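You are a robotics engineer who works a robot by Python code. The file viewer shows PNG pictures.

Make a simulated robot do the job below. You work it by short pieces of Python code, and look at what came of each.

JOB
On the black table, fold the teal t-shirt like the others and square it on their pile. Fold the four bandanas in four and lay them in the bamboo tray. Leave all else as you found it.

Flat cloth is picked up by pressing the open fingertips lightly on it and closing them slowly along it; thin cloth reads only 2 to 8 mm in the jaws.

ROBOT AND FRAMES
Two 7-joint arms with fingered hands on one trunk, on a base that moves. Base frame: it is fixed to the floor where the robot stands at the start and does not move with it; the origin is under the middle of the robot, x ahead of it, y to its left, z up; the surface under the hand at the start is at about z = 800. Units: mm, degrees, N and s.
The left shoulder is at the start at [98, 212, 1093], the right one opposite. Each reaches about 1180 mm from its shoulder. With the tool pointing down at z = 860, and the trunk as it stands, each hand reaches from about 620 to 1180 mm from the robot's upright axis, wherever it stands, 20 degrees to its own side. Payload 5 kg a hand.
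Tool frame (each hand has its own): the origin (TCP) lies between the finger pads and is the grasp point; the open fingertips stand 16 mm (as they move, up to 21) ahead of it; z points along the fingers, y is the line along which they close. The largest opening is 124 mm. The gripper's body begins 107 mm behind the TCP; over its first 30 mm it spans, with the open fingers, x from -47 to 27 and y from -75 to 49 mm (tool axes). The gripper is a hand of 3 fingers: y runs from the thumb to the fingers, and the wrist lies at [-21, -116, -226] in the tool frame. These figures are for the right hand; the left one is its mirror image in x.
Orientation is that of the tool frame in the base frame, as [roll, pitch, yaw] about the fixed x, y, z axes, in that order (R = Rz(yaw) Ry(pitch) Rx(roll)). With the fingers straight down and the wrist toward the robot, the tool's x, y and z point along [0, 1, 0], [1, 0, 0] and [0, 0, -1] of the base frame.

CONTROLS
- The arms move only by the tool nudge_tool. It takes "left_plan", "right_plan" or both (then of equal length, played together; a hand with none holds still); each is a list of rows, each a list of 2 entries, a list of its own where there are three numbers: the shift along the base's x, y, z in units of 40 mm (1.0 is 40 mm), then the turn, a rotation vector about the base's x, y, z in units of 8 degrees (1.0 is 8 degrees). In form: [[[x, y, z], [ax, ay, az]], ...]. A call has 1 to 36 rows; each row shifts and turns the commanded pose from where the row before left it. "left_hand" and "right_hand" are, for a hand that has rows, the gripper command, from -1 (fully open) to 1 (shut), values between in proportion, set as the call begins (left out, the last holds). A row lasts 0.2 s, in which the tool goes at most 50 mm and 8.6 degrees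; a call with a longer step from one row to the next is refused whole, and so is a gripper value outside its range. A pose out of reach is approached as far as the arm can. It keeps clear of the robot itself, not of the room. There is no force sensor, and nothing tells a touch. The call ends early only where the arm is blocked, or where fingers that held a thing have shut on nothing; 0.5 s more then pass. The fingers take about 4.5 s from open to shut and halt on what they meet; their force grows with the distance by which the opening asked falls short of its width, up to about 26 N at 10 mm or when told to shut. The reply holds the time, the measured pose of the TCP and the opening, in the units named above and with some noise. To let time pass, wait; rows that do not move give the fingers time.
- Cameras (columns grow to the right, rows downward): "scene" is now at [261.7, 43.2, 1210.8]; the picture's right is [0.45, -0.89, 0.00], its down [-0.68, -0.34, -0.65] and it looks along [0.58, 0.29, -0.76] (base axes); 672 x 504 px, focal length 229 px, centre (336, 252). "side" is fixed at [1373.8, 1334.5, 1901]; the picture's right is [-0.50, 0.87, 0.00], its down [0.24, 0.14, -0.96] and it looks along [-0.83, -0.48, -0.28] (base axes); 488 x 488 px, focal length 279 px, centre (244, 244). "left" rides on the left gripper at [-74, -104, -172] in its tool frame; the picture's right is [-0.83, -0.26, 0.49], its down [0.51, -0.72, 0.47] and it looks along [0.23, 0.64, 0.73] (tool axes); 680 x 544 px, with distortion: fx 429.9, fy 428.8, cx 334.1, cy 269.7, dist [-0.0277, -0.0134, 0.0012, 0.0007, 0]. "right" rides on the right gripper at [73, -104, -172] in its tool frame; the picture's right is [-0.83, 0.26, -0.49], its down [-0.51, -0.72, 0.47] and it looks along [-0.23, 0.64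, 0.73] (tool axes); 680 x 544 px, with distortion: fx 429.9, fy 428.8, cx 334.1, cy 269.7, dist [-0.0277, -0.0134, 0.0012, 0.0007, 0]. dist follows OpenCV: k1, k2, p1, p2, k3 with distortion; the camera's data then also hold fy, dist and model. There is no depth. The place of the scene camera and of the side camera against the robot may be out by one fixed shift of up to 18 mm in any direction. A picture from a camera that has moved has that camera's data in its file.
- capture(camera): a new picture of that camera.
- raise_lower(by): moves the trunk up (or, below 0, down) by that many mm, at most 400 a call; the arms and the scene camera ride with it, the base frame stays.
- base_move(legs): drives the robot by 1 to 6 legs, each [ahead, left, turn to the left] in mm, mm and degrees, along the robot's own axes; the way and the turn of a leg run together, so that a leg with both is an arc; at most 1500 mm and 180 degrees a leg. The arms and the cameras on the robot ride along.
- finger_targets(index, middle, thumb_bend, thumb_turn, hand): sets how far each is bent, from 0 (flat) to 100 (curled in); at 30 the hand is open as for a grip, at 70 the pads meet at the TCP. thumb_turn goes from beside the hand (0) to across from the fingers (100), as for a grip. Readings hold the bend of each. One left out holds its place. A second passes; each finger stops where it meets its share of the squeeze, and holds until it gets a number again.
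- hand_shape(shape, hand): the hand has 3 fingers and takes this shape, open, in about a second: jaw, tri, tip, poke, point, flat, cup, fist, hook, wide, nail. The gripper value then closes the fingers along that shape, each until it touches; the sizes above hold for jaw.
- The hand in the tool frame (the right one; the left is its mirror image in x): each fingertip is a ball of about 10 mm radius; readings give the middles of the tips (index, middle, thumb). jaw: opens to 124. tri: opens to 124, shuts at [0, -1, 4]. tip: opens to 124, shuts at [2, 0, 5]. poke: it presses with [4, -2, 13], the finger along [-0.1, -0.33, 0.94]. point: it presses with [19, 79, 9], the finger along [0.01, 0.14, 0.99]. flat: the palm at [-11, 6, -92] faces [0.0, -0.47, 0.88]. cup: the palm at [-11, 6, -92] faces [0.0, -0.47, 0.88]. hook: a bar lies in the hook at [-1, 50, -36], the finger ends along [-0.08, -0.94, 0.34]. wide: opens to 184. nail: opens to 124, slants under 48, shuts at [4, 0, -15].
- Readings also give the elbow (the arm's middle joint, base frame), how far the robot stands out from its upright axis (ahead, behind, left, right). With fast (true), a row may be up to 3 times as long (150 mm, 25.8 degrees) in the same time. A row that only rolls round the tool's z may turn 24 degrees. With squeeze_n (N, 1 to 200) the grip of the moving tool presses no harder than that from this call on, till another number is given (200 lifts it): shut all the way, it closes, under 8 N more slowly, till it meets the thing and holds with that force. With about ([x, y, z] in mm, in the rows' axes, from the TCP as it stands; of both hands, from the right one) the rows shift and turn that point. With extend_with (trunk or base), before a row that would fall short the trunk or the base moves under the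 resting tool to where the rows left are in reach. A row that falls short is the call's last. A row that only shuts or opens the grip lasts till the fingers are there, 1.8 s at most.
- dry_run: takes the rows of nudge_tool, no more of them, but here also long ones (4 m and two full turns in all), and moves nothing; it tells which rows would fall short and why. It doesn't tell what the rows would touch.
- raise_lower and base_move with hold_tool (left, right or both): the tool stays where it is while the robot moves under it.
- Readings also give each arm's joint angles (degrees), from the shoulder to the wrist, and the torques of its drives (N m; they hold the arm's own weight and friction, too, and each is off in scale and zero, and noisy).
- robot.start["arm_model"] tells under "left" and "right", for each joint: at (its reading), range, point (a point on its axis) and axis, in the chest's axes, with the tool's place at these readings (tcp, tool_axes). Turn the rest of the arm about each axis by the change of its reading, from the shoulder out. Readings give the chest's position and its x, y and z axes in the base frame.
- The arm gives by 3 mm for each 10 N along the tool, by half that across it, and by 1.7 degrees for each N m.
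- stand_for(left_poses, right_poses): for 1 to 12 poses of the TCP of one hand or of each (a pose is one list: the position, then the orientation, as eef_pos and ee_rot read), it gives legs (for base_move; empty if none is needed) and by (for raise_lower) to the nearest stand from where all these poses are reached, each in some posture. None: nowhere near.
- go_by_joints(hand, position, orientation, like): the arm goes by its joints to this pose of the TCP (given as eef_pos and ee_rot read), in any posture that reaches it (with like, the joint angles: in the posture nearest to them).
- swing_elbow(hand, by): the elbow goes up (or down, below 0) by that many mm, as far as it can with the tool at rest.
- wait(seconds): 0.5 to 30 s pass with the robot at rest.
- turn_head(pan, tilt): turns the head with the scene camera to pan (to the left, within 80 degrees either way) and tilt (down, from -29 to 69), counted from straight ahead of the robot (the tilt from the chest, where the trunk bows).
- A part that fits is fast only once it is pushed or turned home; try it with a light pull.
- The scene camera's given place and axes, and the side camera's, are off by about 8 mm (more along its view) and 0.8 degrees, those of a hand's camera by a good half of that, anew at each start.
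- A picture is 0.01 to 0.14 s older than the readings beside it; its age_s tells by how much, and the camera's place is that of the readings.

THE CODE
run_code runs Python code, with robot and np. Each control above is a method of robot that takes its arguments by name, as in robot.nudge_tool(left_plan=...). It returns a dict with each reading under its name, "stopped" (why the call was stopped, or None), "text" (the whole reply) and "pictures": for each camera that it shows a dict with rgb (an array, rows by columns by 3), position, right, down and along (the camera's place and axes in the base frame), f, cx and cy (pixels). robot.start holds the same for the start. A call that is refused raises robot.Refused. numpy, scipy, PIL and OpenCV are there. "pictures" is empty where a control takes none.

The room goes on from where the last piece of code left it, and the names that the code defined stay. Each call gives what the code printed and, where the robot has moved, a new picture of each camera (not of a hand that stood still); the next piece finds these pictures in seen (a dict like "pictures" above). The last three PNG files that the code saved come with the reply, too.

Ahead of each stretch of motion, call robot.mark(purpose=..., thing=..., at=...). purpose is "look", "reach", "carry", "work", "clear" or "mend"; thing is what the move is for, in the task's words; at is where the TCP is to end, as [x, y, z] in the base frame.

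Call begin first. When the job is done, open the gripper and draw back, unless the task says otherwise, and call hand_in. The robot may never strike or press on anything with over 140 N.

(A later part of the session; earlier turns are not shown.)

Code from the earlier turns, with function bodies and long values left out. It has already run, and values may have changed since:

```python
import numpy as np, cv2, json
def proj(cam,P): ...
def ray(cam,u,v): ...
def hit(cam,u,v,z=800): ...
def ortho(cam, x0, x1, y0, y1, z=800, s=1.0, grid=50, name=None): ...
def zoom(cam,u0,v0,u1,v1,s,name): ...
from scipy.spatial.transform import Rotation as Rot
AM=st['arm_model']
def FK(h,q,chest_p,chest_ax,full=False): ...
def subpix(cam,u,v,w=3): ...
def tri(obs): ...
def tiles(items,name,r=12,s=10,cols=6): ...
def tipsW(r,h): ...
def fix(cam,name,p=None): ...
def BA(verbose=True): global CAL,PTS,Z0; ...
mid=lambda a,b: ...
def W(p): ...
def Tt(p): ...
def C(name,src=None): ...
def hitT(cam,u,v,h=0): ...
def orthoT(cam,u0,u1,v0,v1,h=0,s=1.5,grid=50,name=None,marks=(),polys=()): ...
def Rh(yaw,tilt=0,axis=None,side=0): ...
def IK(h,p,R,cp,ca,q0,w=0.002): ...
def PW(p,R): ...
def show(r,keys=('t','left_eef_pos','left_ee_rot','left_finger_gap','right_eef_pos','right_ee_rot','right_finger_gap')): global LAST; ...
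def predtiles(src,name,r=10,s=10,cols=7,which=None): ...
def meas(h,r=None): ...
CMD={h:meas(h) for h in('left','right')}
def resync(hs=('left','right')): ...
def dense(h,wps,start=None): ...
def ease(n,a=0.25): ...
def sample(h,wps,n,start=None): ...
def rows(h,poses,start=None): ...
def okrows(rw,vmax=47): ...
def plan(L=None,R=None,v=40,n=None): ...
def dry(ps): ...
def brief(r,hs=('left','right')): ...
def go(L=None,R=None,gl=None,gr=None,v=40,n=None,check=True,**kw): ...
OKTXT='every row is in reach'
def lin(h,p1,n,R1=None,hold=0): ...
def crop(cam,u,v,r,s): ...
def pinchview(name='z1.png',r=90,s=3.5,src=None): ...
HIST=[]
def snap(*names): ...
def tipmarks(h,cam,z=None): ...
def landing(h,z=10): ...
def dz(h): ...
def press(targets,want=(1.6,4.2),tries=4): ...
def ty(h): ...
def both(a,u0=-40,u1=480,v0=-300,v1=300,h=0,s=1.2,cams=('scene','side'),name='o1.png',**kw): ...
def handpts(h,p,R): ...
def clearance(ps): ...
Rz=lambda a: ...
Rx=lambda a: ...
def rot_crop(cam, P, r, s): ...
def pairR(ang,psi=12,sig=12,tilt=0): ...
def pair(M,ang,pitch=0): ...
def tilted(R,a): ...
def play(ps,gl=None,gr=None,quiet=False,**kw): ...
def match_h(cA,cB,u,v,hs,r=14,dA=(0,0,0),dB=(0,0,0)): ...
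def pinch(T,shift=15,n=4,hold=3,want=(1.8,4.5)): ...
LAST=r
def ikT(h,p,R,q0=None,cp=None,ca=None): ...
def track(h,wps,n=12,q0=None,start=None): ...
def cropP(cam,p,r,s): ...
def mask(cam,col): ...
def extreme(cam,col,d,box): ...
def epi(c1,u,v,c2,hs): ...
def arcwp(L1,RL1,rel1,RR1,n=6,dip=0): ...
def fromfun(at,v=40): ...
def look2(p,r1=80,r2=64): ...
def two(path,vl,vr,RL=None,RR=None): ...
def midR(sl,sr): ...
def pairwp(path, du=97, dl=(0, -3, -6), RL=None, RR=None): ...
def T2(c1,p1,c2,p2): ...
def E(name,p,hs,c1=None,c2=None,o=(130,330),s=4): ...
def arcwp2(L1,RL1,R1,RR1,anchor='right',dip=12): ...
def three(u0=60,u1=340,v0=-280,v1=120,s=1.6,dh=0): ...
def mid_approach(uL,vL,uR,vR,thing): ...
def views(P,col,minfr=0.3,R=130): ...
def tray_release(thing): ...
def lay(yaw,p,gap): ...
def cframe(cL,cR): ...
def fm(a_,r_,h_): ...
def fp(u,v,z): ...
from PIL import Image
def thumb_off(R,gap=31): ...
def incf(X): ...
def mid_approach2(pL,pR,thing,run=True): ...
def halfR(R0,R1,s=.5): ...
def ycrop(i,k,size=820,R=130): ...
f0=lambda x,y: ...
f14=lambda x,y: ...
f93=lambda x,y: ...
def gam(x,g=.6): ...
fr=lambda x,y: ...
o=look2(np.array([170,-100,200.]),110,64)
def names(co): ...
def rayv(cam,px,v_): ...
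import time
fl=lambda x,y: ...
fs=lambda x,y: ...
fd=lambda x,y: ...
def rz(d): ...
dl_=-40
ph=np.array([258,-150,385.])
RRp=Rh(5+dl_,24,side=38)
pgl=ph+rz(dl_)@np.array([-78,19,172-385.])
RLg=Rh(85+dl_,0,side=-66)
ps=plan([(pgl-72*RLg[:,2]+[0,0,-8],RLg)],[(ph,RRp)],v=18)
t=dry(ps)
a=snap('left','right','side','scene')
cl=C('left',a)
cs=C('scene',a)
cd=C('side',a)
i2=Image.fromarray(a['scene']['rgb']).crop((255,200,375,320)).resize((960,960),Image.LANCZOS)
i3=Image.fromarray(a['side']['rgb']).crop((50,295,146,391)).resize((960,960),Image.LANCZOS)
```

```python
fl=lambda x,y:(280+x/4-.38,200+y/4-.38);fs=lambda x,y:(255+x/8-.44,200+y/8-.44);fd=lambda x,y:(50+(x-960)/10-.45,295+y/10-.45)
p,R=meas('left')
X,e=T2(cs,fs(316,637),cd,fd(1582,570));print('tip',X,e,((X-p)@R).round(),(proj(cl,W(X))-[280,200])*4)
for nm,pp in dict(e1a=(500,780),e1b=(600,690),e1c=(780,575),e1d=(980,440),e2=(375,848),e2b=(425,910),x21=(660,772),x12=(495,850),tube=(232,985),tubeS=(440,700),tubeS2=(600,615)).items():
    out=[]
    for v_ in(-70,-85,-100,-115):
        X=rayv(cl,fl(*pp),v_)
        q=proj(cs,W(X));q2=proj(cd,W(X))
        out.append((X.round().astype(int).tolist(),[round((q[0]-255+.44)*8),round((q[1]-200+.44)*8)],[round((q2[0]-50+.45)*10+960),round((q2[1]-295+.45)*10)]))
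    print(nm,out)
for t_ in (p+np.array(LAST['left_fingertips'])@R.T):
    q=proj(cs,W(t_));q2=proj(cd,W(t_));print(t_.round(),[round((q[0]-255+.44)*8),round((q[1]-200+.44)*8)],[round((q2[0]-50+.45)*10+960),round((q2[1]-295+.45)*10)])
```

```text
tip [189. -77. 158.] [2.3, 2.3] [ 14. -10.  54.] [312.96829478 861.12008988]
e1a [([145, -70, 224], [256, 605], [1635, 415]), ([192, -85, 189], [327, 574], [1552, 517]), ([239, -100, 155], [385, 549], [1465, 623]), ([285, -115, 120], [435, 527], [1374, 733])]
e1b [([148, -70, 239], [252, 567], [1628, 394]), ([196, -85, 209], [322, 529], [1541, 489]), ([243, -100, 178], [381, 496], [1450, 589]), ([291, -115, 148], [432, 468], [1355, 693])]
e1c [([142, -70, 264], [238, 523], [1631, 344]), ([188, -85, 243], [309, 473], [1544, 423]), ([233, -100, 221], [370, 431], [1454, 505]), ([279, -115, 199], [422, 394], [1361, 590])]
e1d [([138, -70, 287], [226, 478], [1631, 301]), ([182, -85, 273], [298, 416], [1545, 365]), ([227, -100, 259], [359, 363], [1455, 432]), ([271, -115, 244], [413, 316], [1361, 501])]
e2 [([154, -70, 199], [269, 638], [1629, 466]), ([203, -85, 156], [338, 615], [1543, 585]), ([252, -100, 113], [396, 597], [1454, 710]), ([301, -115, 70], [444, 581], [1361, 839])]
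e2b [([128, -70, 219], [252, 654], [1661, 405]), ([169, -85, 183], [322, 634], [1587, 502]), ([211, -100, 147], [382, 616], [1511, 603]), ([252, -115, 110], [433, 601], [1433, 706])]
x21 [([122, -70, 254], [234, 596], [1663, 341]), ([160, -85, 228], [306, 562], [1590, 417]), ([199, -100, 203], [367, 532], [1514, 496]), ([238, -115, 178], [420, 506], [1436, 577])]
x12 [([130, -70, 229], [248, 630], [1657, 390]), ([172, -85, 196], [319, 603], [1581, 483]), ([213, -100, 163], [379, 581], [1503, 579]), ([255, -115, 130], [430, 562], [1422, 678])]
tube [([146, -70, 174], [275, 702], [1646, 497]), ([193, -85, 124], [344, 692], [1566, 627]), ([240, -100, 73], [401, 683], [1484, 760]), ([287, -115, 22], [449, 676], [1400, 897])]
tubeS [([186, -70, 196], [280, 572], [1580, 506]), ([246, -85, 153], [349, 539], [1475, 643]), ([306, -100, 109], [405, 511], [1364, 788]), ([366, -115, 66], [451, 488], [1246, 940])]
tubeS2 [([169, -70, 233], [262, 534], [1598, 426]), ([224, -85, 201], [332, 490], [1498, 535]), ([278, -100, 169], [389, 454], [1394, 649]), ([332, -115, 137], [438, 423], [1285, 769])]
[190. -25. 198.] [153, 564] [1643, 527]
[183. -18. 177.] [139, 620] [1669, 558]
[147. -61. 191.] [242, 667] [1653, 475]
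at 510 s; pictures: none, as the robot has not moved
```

```python
X,e=T2(cs,fs(316,661),cd,fd(1594,572));print('tip',X,e,((X-p)@R).round(),(proj(cl,W(X))-[280,200])*4)
X,e=tri([(cs,*fs(316,661)),(cd,*fd(1594,572))])
for yaw in(52,58,64):
    Rg=Rh(yaw,0,side=-70);pg=np.array([202,-86,171.])
    w=[(pg-42*Rg[:,2],Rg),(pg,Rg)]
    q,e,m=track('left',w);ps=plan(w,None,v=20)
    print(yaw,q.round(),round(e,2),round(m),dry(ps)[:90].replace('\n',' '))
print(AM['left'] if isinstance(AM,dict) and False else [j['range'] for j in robot.start['arm_model']['left']['joints']] if 'joints' in robot.start['arm_model']['left'] else robot.start['arm_model']['left'].keys())
```

```text
tip [182. -76. 152.] [2.5, 2.5] [ 22. -14.  52.] [266.92033235 907.18443508]
52 [ 40.  39. -52. 126. -26. -69. 147.] 0.0 10 every row is in reach left fingertips at the last pose, as now bent (base frame): [[676.0,
58 [ 40.  36. -53. 126. -30. -76. 147.] 0.0 10 every row is in reach left fingertips at the last pose, as now bent (base frame): [[674.0,
64 [ 40.  32. -53. 125. -34. -83. 147.] 0.0 10 every row is in reach left fingertips at the last pose, as now bent (base frame): [[672.0,
dict_keys(['at', 'range', 'point', 'axis', 'slides', 'tcp', 'tool_axes'])
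at 510 s; pictures: scene, side
```

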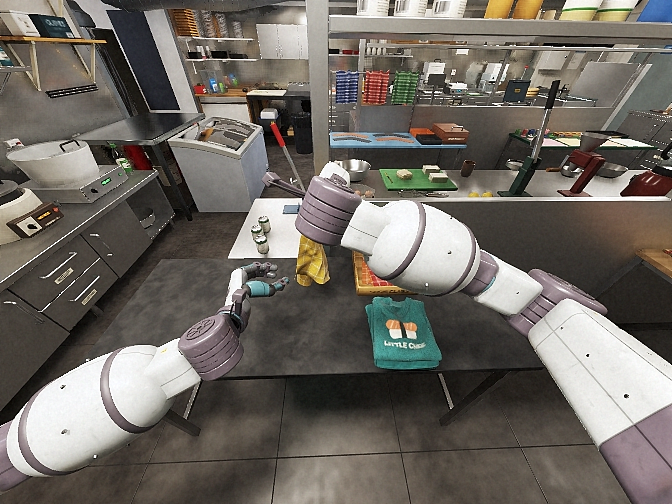

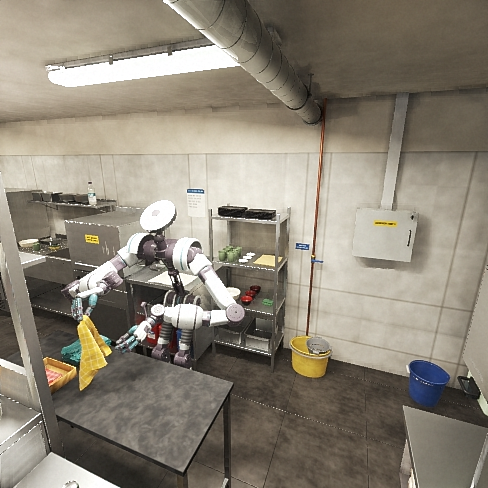

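```python
Rg=Rh(62,0,side=-70);pg=np.array([202,-86,169.])
robot.mark(purpose='reach',thing='yellow bandana, second corner',at=list(W(pg)))
r=go([(pg-46*Rg[:,2],Rg)],None,gl=0.53,v=20)
a=snap('left','right','side','scene')
cl=C('left',a);cr=C('right',a);cs=C('scene',a);cd=C('side',a)
Image.fromarray(a['left']['rgb']).crop((280,230,520,440)).resize((1200,1050),Image.LANCZOS).save('l_c.png')
i2=Image.fromarray(a['scene']['rgb']).crop((255,230,335,310)).resize((960,960),Image.LANCZOS)
i3=Image.fromarray(a['side']['rgb']).crop((75,315,139,379)).resize((960,960),Image.LANCZOS)
Image.fromarray(np.hstack([i2,i3])).save('c.png')
for nm,X in dict(tip=(182,-76,153),e1a=(192,-85,189),e1b=(198,-87,207),e2=(213,-88,148),x11=(206,-88,170)).items():
    print(nm,((proj(cl,W(np.array(X,float)))-[280,230])*5).round(),((np.array(X)-meas('left')[0])@Rg).round())
```

```text
t511.0 left T [164.5 -65.8 185.2] dev [ 0.7 -0.   0.5] [ 0.3 -0.1 -0.1] gap 29.5 bend [60.0, 60.0, 60.0, 100.0] tips [[182.0, -48.4, 191.3], [175.2, -43.6, 169.0], [156.0, -89.6, 183.1]] q [37, 37, -52, 131, -33, -82, 147] elb [-281.  319.  138.]
tip [202. 842.] [23. -1. 30.]
e1a [507. 714.] [-15.  -4.  30.]
e1b [660. 623.] [-34.  -3.  30.]
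e2 [376. 859.] [17.  3. 63.]
x11 [468. 786.] [-2. -0. 49.]
at 512 s; pictures: scene, left, side, l_c.png, c.png
```

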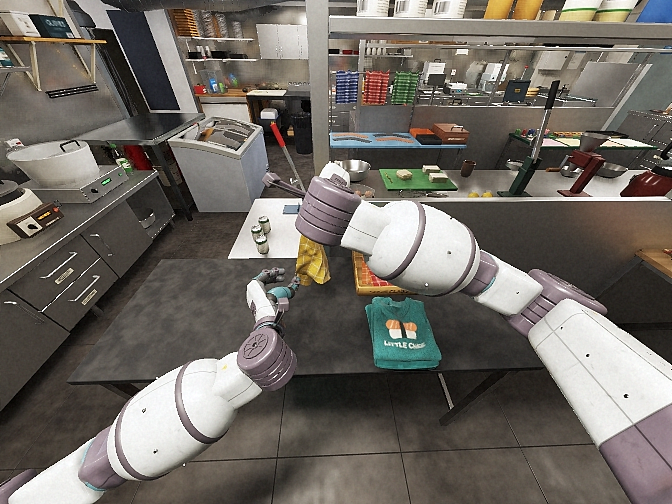

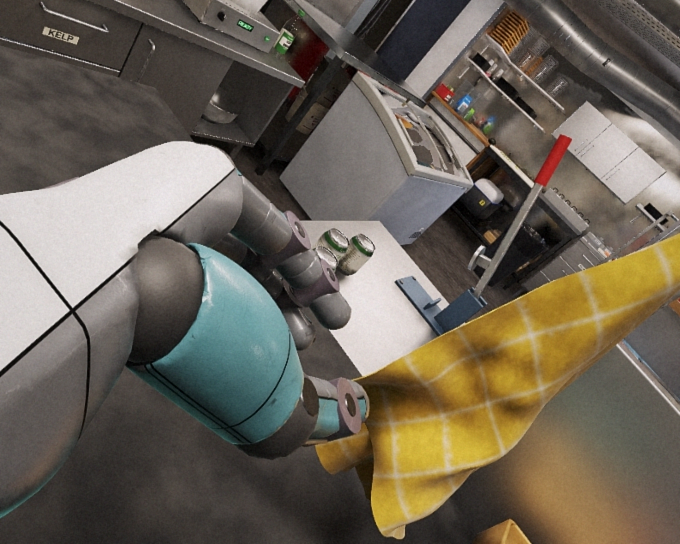

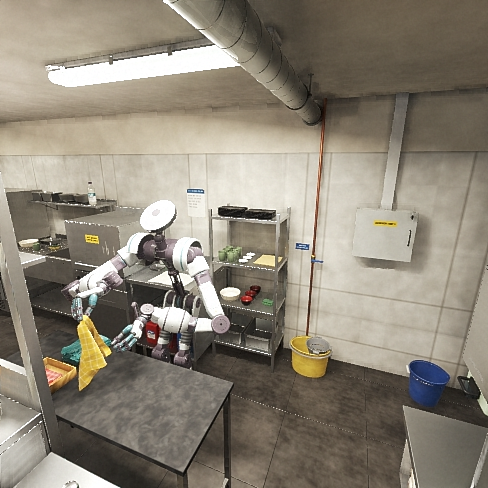

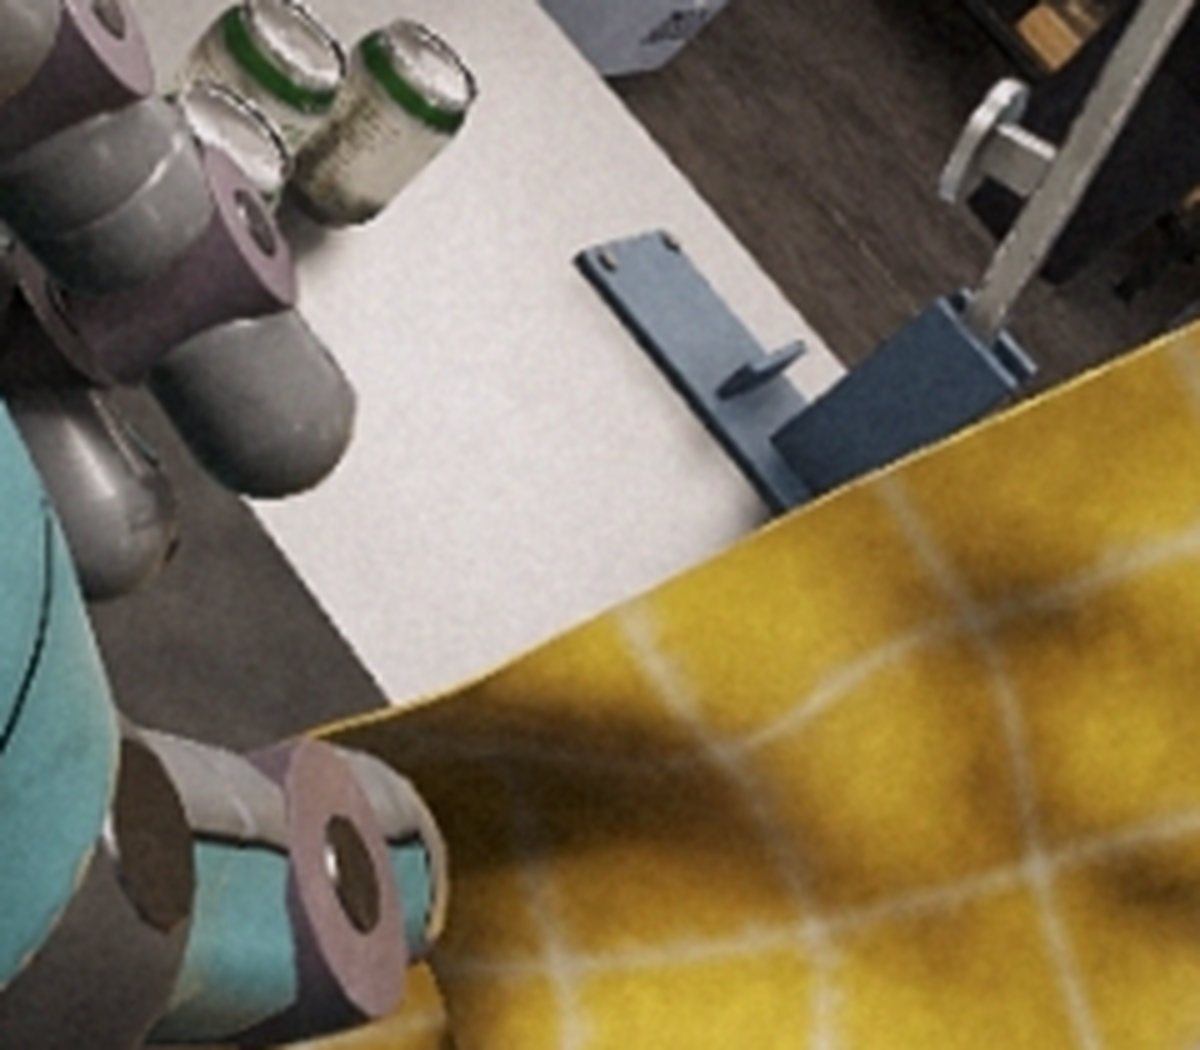

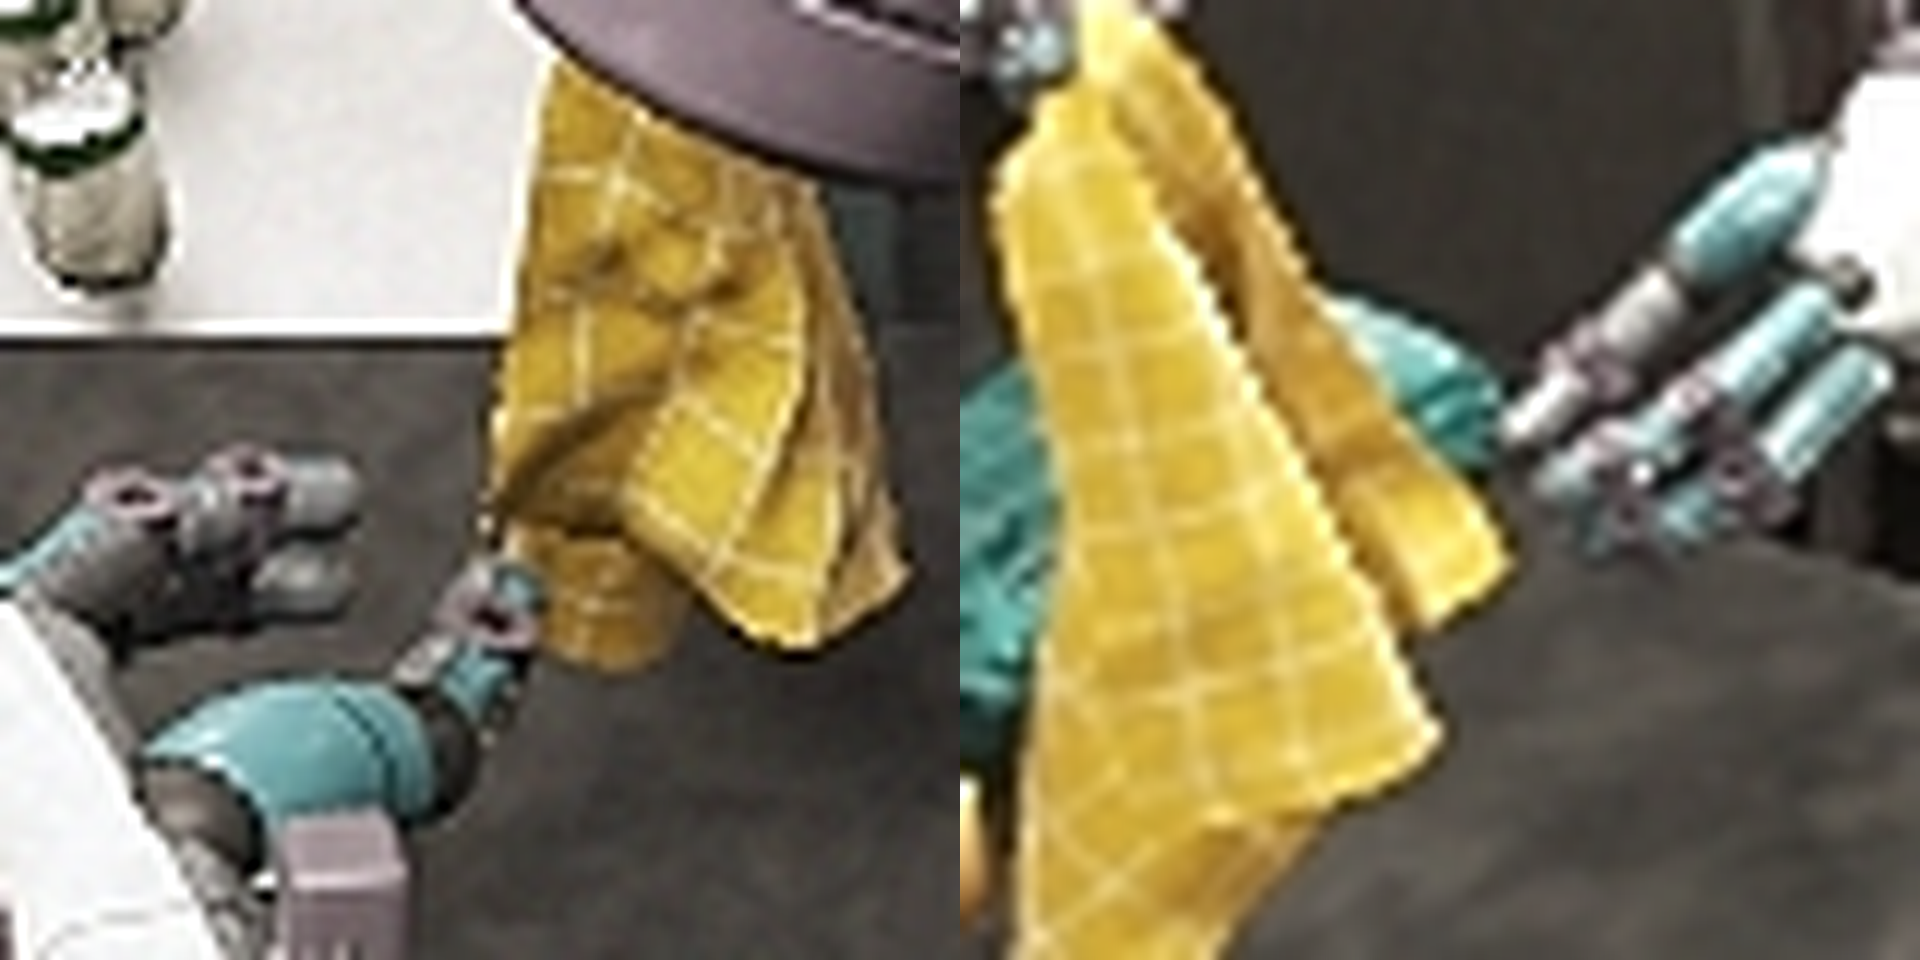

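```python
clp=[fix(hh['left'],'left') for hh in HIST if 'left' in hh][-2]
print(Tt(clp['position']).round(),Tt(cl['position']).round())
fl2=lambda x,y:(280+x/5-.4,230+y/5-.4)
p,R=meas('left')
for nm,(p0_,p1_) in dict(e1b=((595,700),(625,605)),e1c=((780,575),(880,472)),x21=((660,772),(735,755)),x31=((822,635),(968,618)),x22=((720,838),(812,930)),x12=((532,900),(555,968)),bend=((500,780),(460,690))).items():
    X,e=T2(clp,fl(*p0_),cl,fl2(*p1_));print(nm,X,e,((X-p)@R).round())
```

```text
[  0. -23. 332.] [ -7. -94. 315.]
e1b [190. -84. 210.] [0.6, 0.6] [-34.  -4.  21.]
e1c [198. -88. 237.] [0.6, 0.6] [-62.  -4.  20.]
x21 [ 204. -102.  201.] [0.6, 0.6] [-33. -13.  43.]
x31 [ 217. -105.  226.] [0.1, 0.1] [-61. -10.  47.]
x22 [ 224. -123.  185.] [0.3, 0.3] [-27. -22.  75.]
x12 [ 214. -110.  160.] [0.2, 0.2] [  2. -16.  69.]
bend [180. -81. 196.] [1.9, 1.9] [-17.  -6.  16.]
at 512 s; pictures: none, as the robot has not moved
```

```python
p,R=CMD['left'];p1=p+R@np.array([-2,-7,35.5])
robot.mark(purpose='reach',thing='yellow bandana, second corner',at=list(W(p1)))
r=go([(p+R@np.array([-1,-4,15.]),None),(p1,None)],None,v=14)
a=snap('left');i0=np.array(Image.fromarray(a['left']['rgb']).crop((280,230,520,440)).resize((840,735),Image.LANCZOS))
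r=play({'left':lin('left',p1,1,hold=3)},1,None)
a=snap('left','right','side','scene')
i1=np.array(Image.fromarray(a['left']['rgb']).crop((280,230,520,440)).resize((840,735),Image.LANCZOS))
Image.fromarray(np.hstack([i0,i1])).save('l_c.png')
i2=Image.fromarray(a['scene']['rgb']).crop((255,230,335,310)).resize((768,768),Image.LANCZOS)
i3=Image.fromarray(a['side']['rgb']).crop((75,315,139,379)).resize((768,768),Image.LANCZOS)
Image.fromarray(np.hstack([i2,i3])).save('c.png')
```

```text
t512.7 left T [191.5 -87.6 174.2] dev [ 0.9  0.3 -0.3] [ 0.2 -0.   0. ] gap 29.5 bend [60.0, 60.0, 60.0, 100.0] tips [[209.0, -70.2, 180.2], [202.2, -65.4, 157.9], [183.1, -111.4, 172.1]] q [39, 33, -53, 126, -33, -81, 147] elb [-261.  292.  128.]
t515.7 left T [191.3 -87.4 174.5] dev [0.7 0.4 0. ] [ 0.2 -0.  -0.1] gap 0.0 bend [70.0, 72.0, 70.0, 100.0] tips [[199.5, -87.8, 180.4], [188.9, -88.0, 157.7], [190.2, -97.0, 171.7]] q [39, 33, -53, 126, -33, -81, 147] elb [-261.  292.  128.]
at 516 s; pictures: scene, left, side, l_c.png, c.png
```

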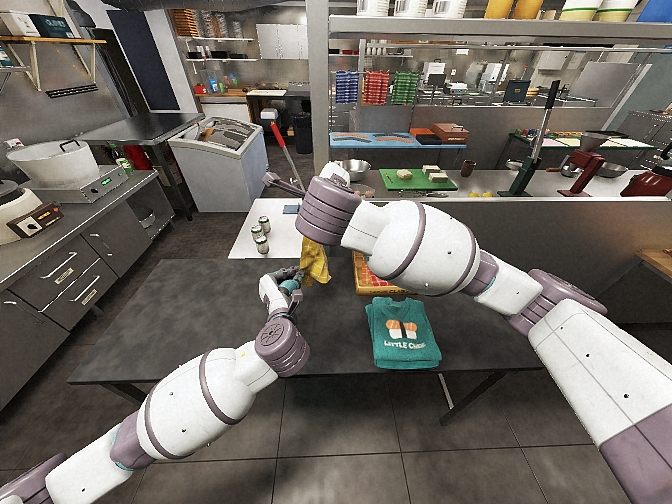

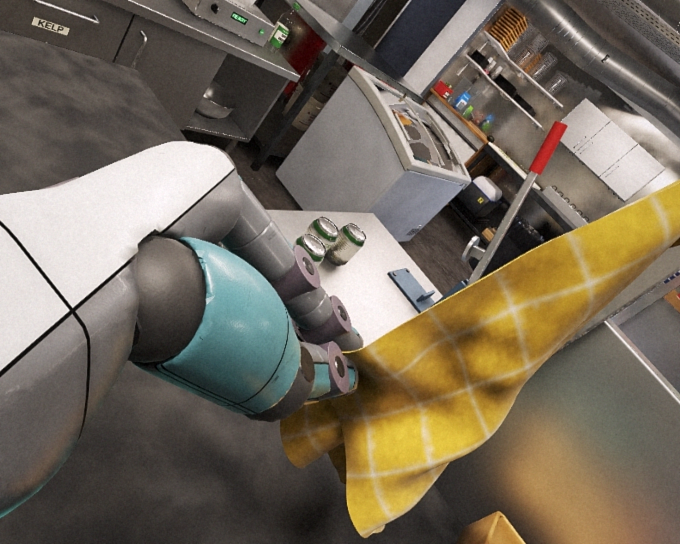

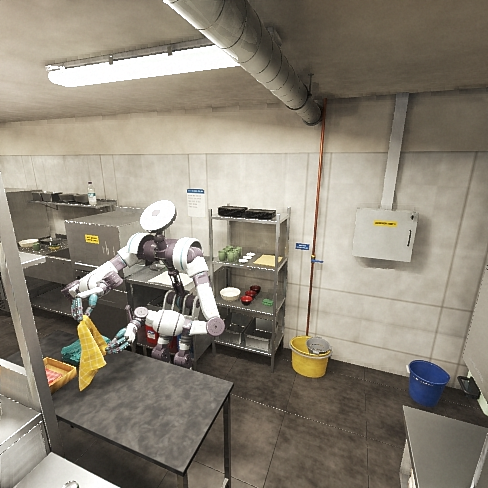

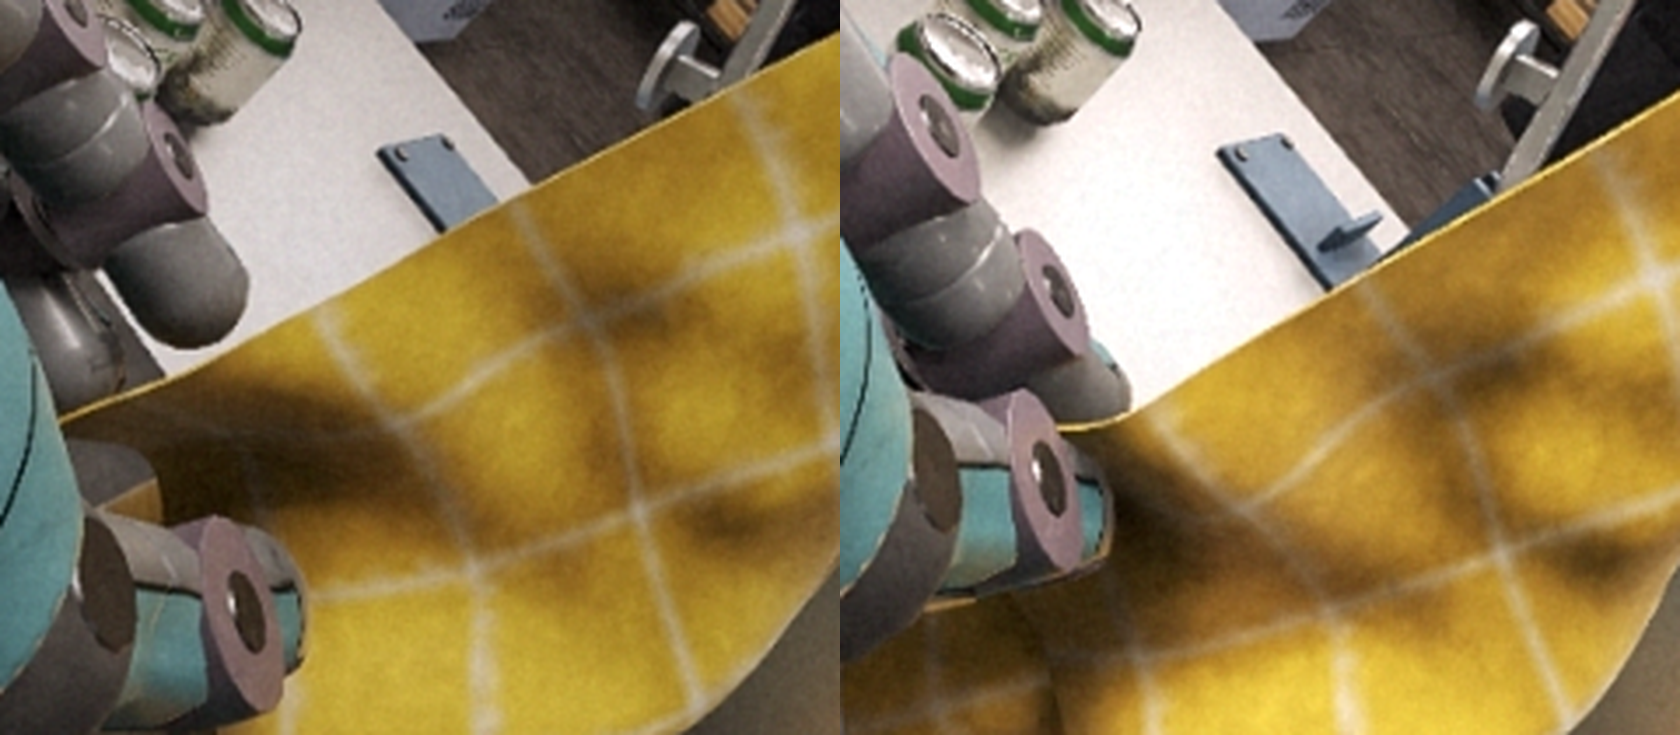

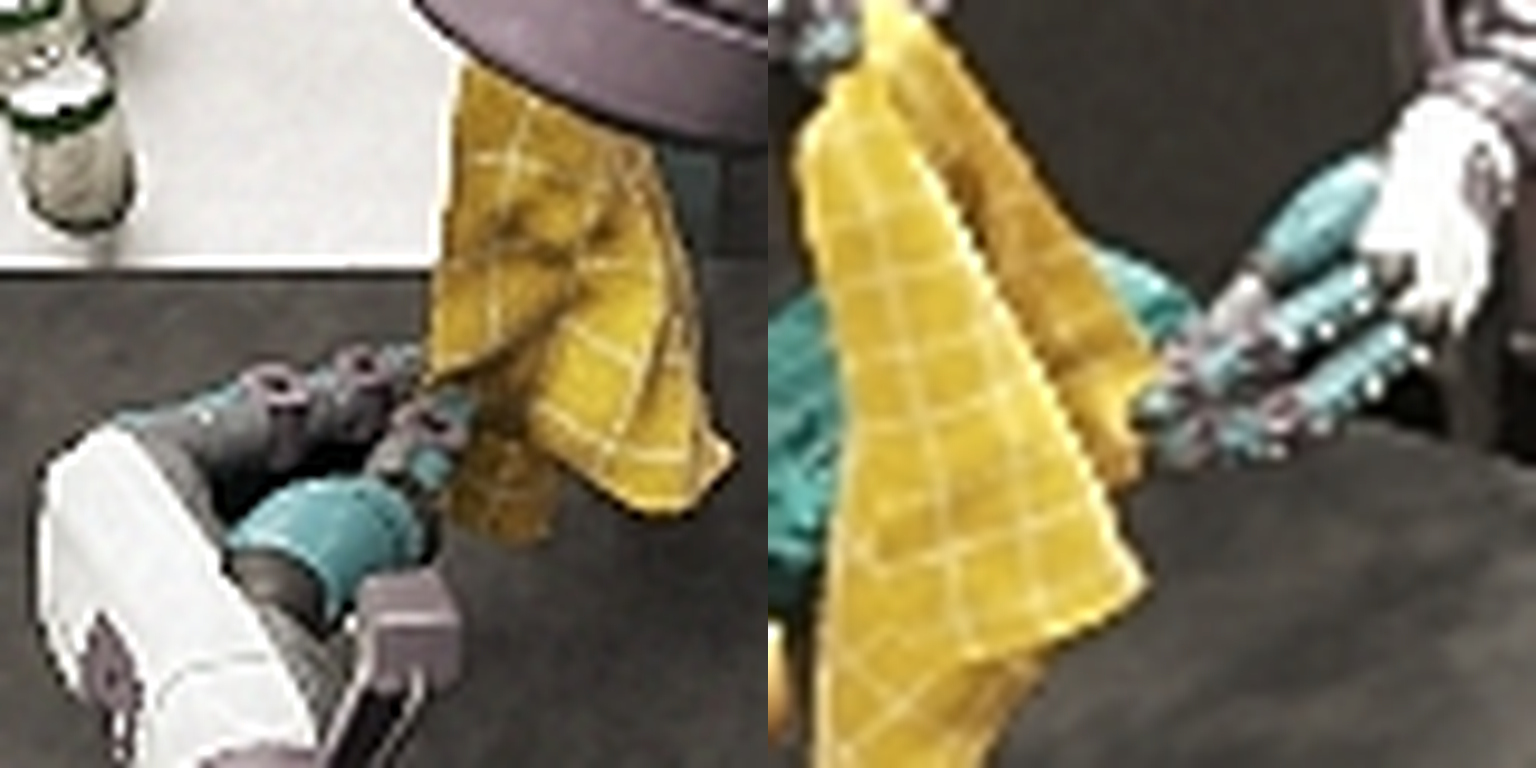

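```python
at=arcwp2((118,42,312),Rh(0,25),(118,-195,319),Rh(0,25,side=-8),anchor='right',dip=14)
ps=fromfun(at,v=32);print(len(ps['left']),clearance(ps));t=dry(ps);print(t[:100]);assert t.lower().startswith(OKTXT) and min(clearance(ps))>10
robot.mark(purpose='work',thing='yellow bandana, spread it',at=list(W(np.array([118,42,312.]))))
r=play(ps)
a=snap('left','right','side','scene')
o=look2(np.array([120,-75,170.]),110,64);print(o)
```

```text
13 [118, 119, 119, 118, 109, 92, 75, 58, 43, 30, 22, 20, 20]
left hand would fall short: row 10, 11, 12 (row 10: joint 4 at its end (1 is at the shoulder); short
Traceback (most recent call last):
  File "code227", line 2, in <module>
    ps=fromfun(at,v=32);print(len(ps['left']),clearance(ps));t=dry(ps);print(t[:100]);assert t.lower().startswith(OKTXT) and min(clearance(ps))>10
                                                                                             ^^^^^^^^^^^^^^^^^^^^^^^^^^^^^^^^^^^^^^^^^^^^^^^^^^^^^
AssertionError
at 516 s; pictures: scene, side
```

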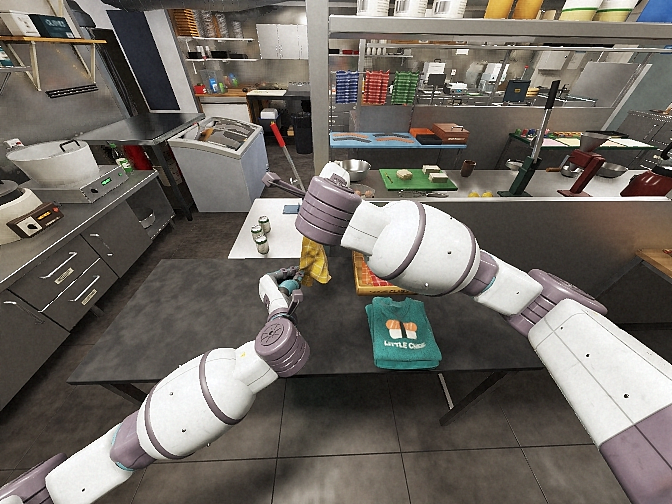

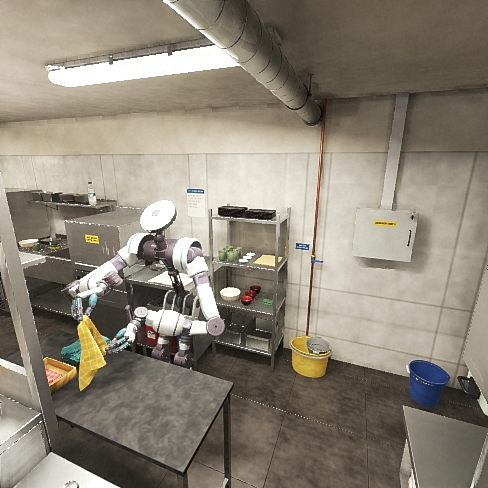

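```python
for u_,tl in((135,10),(135,5),(150,10)):
    at=arcwp2((u_,44,312),Rh(-3,tl),(u_,-194,319),Rh(3,tl,side=-3),anchor='right',dip=14)
    ps=fromfun(at,v=32);print(u_,tl,len(ps['left']),clearance(ps));t=dry(ps);print(t[:130])
```

```text
135 10 14 [119, 122, 126, 131, 121, 109, 97, 86, 75, 66, 58, 53, 50, 49]
every row is in reach
left fingertips at the last pose, as now bent (base frame): [[575.0, 230.0, 1109.0], [569.0, 253.0, 1109.0],
135 5 14 [120, 123, 128, 134, 122, 110, 99, 88, 77, 68, 59, 53, 49, 48]
every row is in reach
left fingertips at the last pose, as now bent (base frame): [[575.0, 230.0, 1109.0], [568.0, 253.0, 1110.0],
150 10 14 [119, 122, 126, 131, 121, 109, 97, 86, 75, 66, 58, 53, 50, 49]
every row is in reach
left fingertips at the last pose, as now bent (base frame): [[590.0, 232.0, 1109.0], [583.0, 255.0, 1109.0],
at 516 s; pictures: scene, side
```

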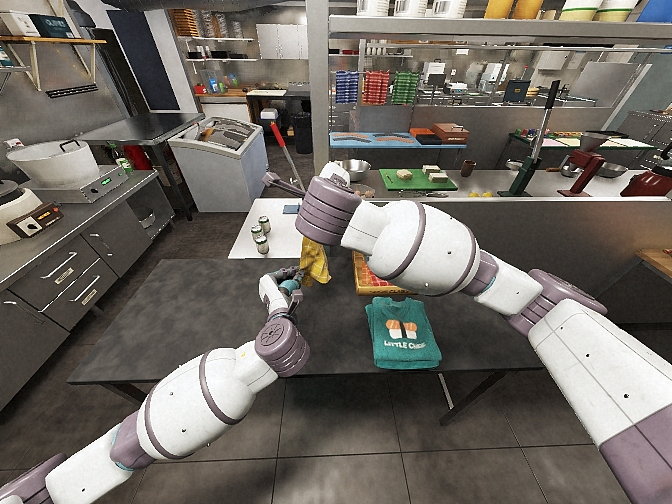

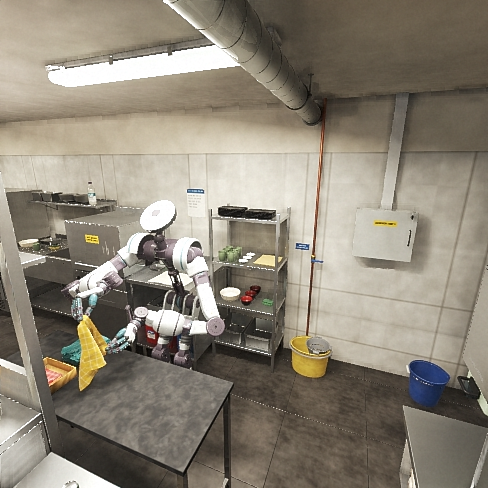

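```python
at=arcwp2((130,44,312),Rh(-3,10),(130,-194,319),Rh(3,10,side=-3),anchor='right',dip=14)
ps=fromfun(at,v=30);t=dry(ps);assert t.lower().startswith(OKTXT) and min(clearance(ps))>10,t
robot.mark(purpose='work',thing='yellow bandana, spread it',at=list(W(np.array([130,44,312.]))))
r=play(ps)
time.sleep(1.5)
a=snap('left','right','side','scene')
o=look2(np.array([130,-75,170.]),110,64);print(o)
```

```text
t519.3 left T [130.9  44.1 312.9] dev [0.9 0.1 0.9] [0.  0.2 0.2] gap 0.0 bend [70.0, 72.0, 70.0, 100.0] tips [[135.0, 36.4, 308.2], [133.5, 61.8, 308.8], [124.8, 46.3, 308.8]] q [78, 62, -54, 138, 43, -85, 64] elb [-196.  465.  402.]
t519.3 right T [ 131.8 -193.   318.4] dev [ 1.8  1.  -0.6] [-0.1 -0.2 -0.2] gap 0.0 bend [70.0, 71.0, 70.0, 100.0] tips [[136.2, -183.9, 314.3], [135.9, -209.1, 314.8], [126.0, -195.0, 314.0]] q [87, 36, -65, 134, 34, -106, 73] elb [ -38. -627.  372.]
((180, 182), (55, 278))
at 521 s; pictures: scene, right, left, side, s.png
```

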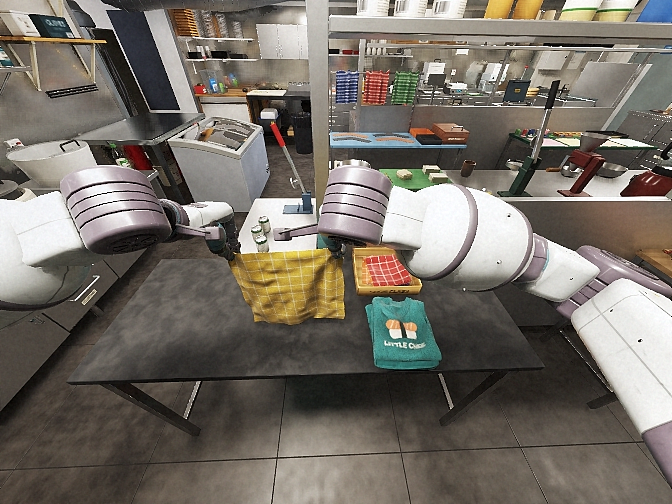

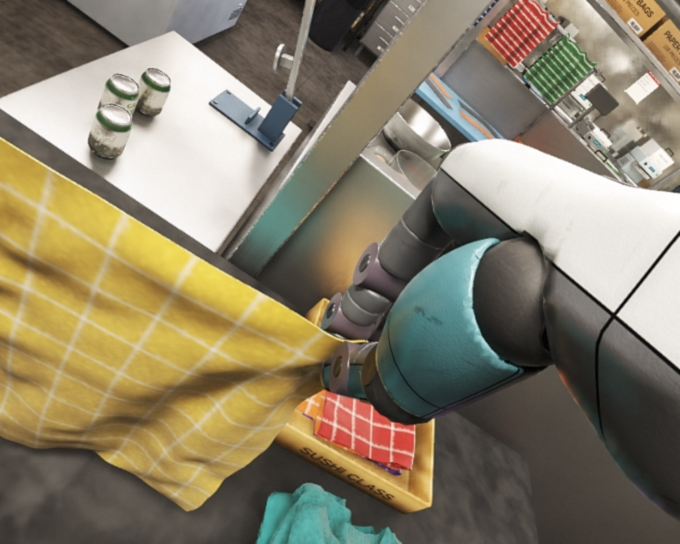

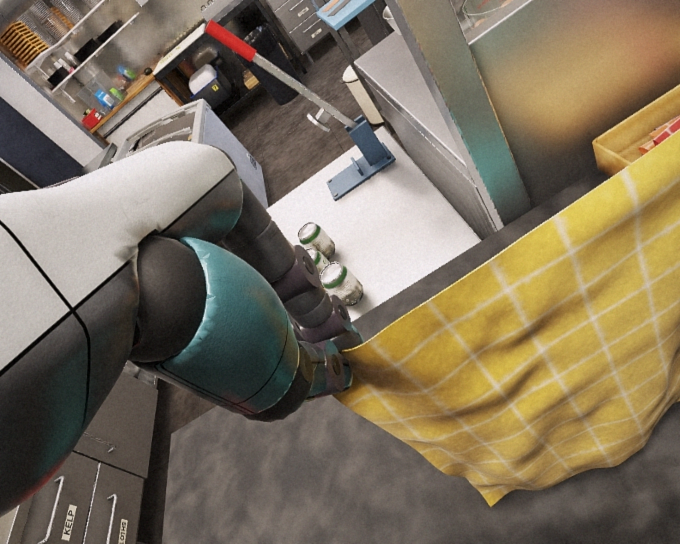

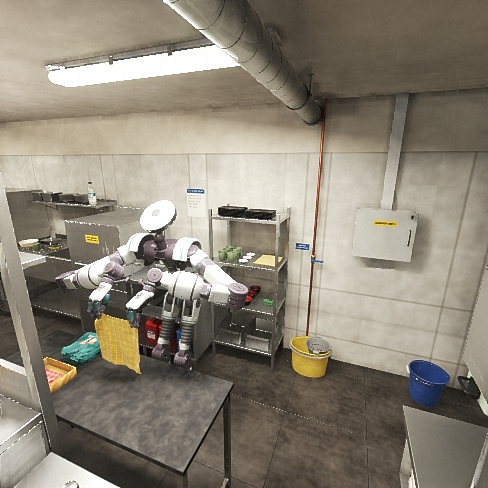

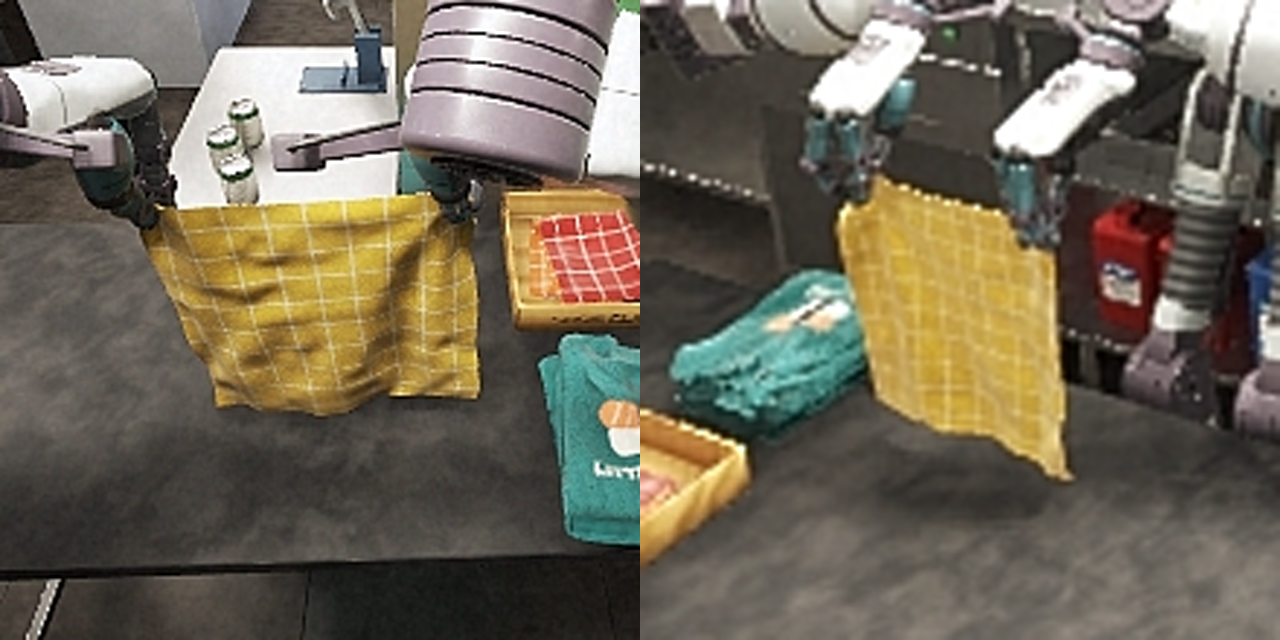

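```python
Lw,Rw=two([(138,280),(195,254),(258,198),(328,126)],45,-195,RL=Rh(-2,0),RR=Rh(2,0,side=-3))
ps=plan(Lw,Rw,v=26);print(len(ps['left']),clearance(ps));t=dry(ps);assert t.lower().startswith(OKTXT),t
robot.mark(purpose='carry',thing='yellow bandana, lay it out',at=list(W(Rw[-1][0])))
r=play(ps)
a=snap('left','right','side','scene')
three(60,400,-280,130,1.5)
o=look2(np.array([240,-75,30.]),80,56)
```

```text
16 [49, 50, 50, 49, 48, 48, 47, 47, 46, 46, 46, 45, 45, 45, 45, 44]
t524.5 left T [329.3  45.1 121.3] dev [1.3 0.1 1.3] [-0.1 -0.3 -0.1] gap 0.0 bend [70.0, 72.0, 70.0, 100.0] tips [[332.7, 37.5, 115.9], [331.0, 62.9, 117.0], [322.6, 47.3, 118.3]] q [75, 45, -63, 99, 40, -69, 49] elb [-112.  371.  323.]
t524.5 right T [ 329.3 -193.6  125.4] dev [ 1.3  1.4 -0.6] [-0.1 -0.4 -0.2] gap 0.0 bend [70.0, 71.0, 70.0, 100.0] tips [[333.0, -184.6, 120.5], [332.4, -209.7, 121.3], [323.4, -196.7, 122.2]] q [81, 30, -70, 96, 32, -79, 59] elb [ -31. -574.  316.]
at 525 s; pictures: scene, right, left, side, o1.png, s.png
```

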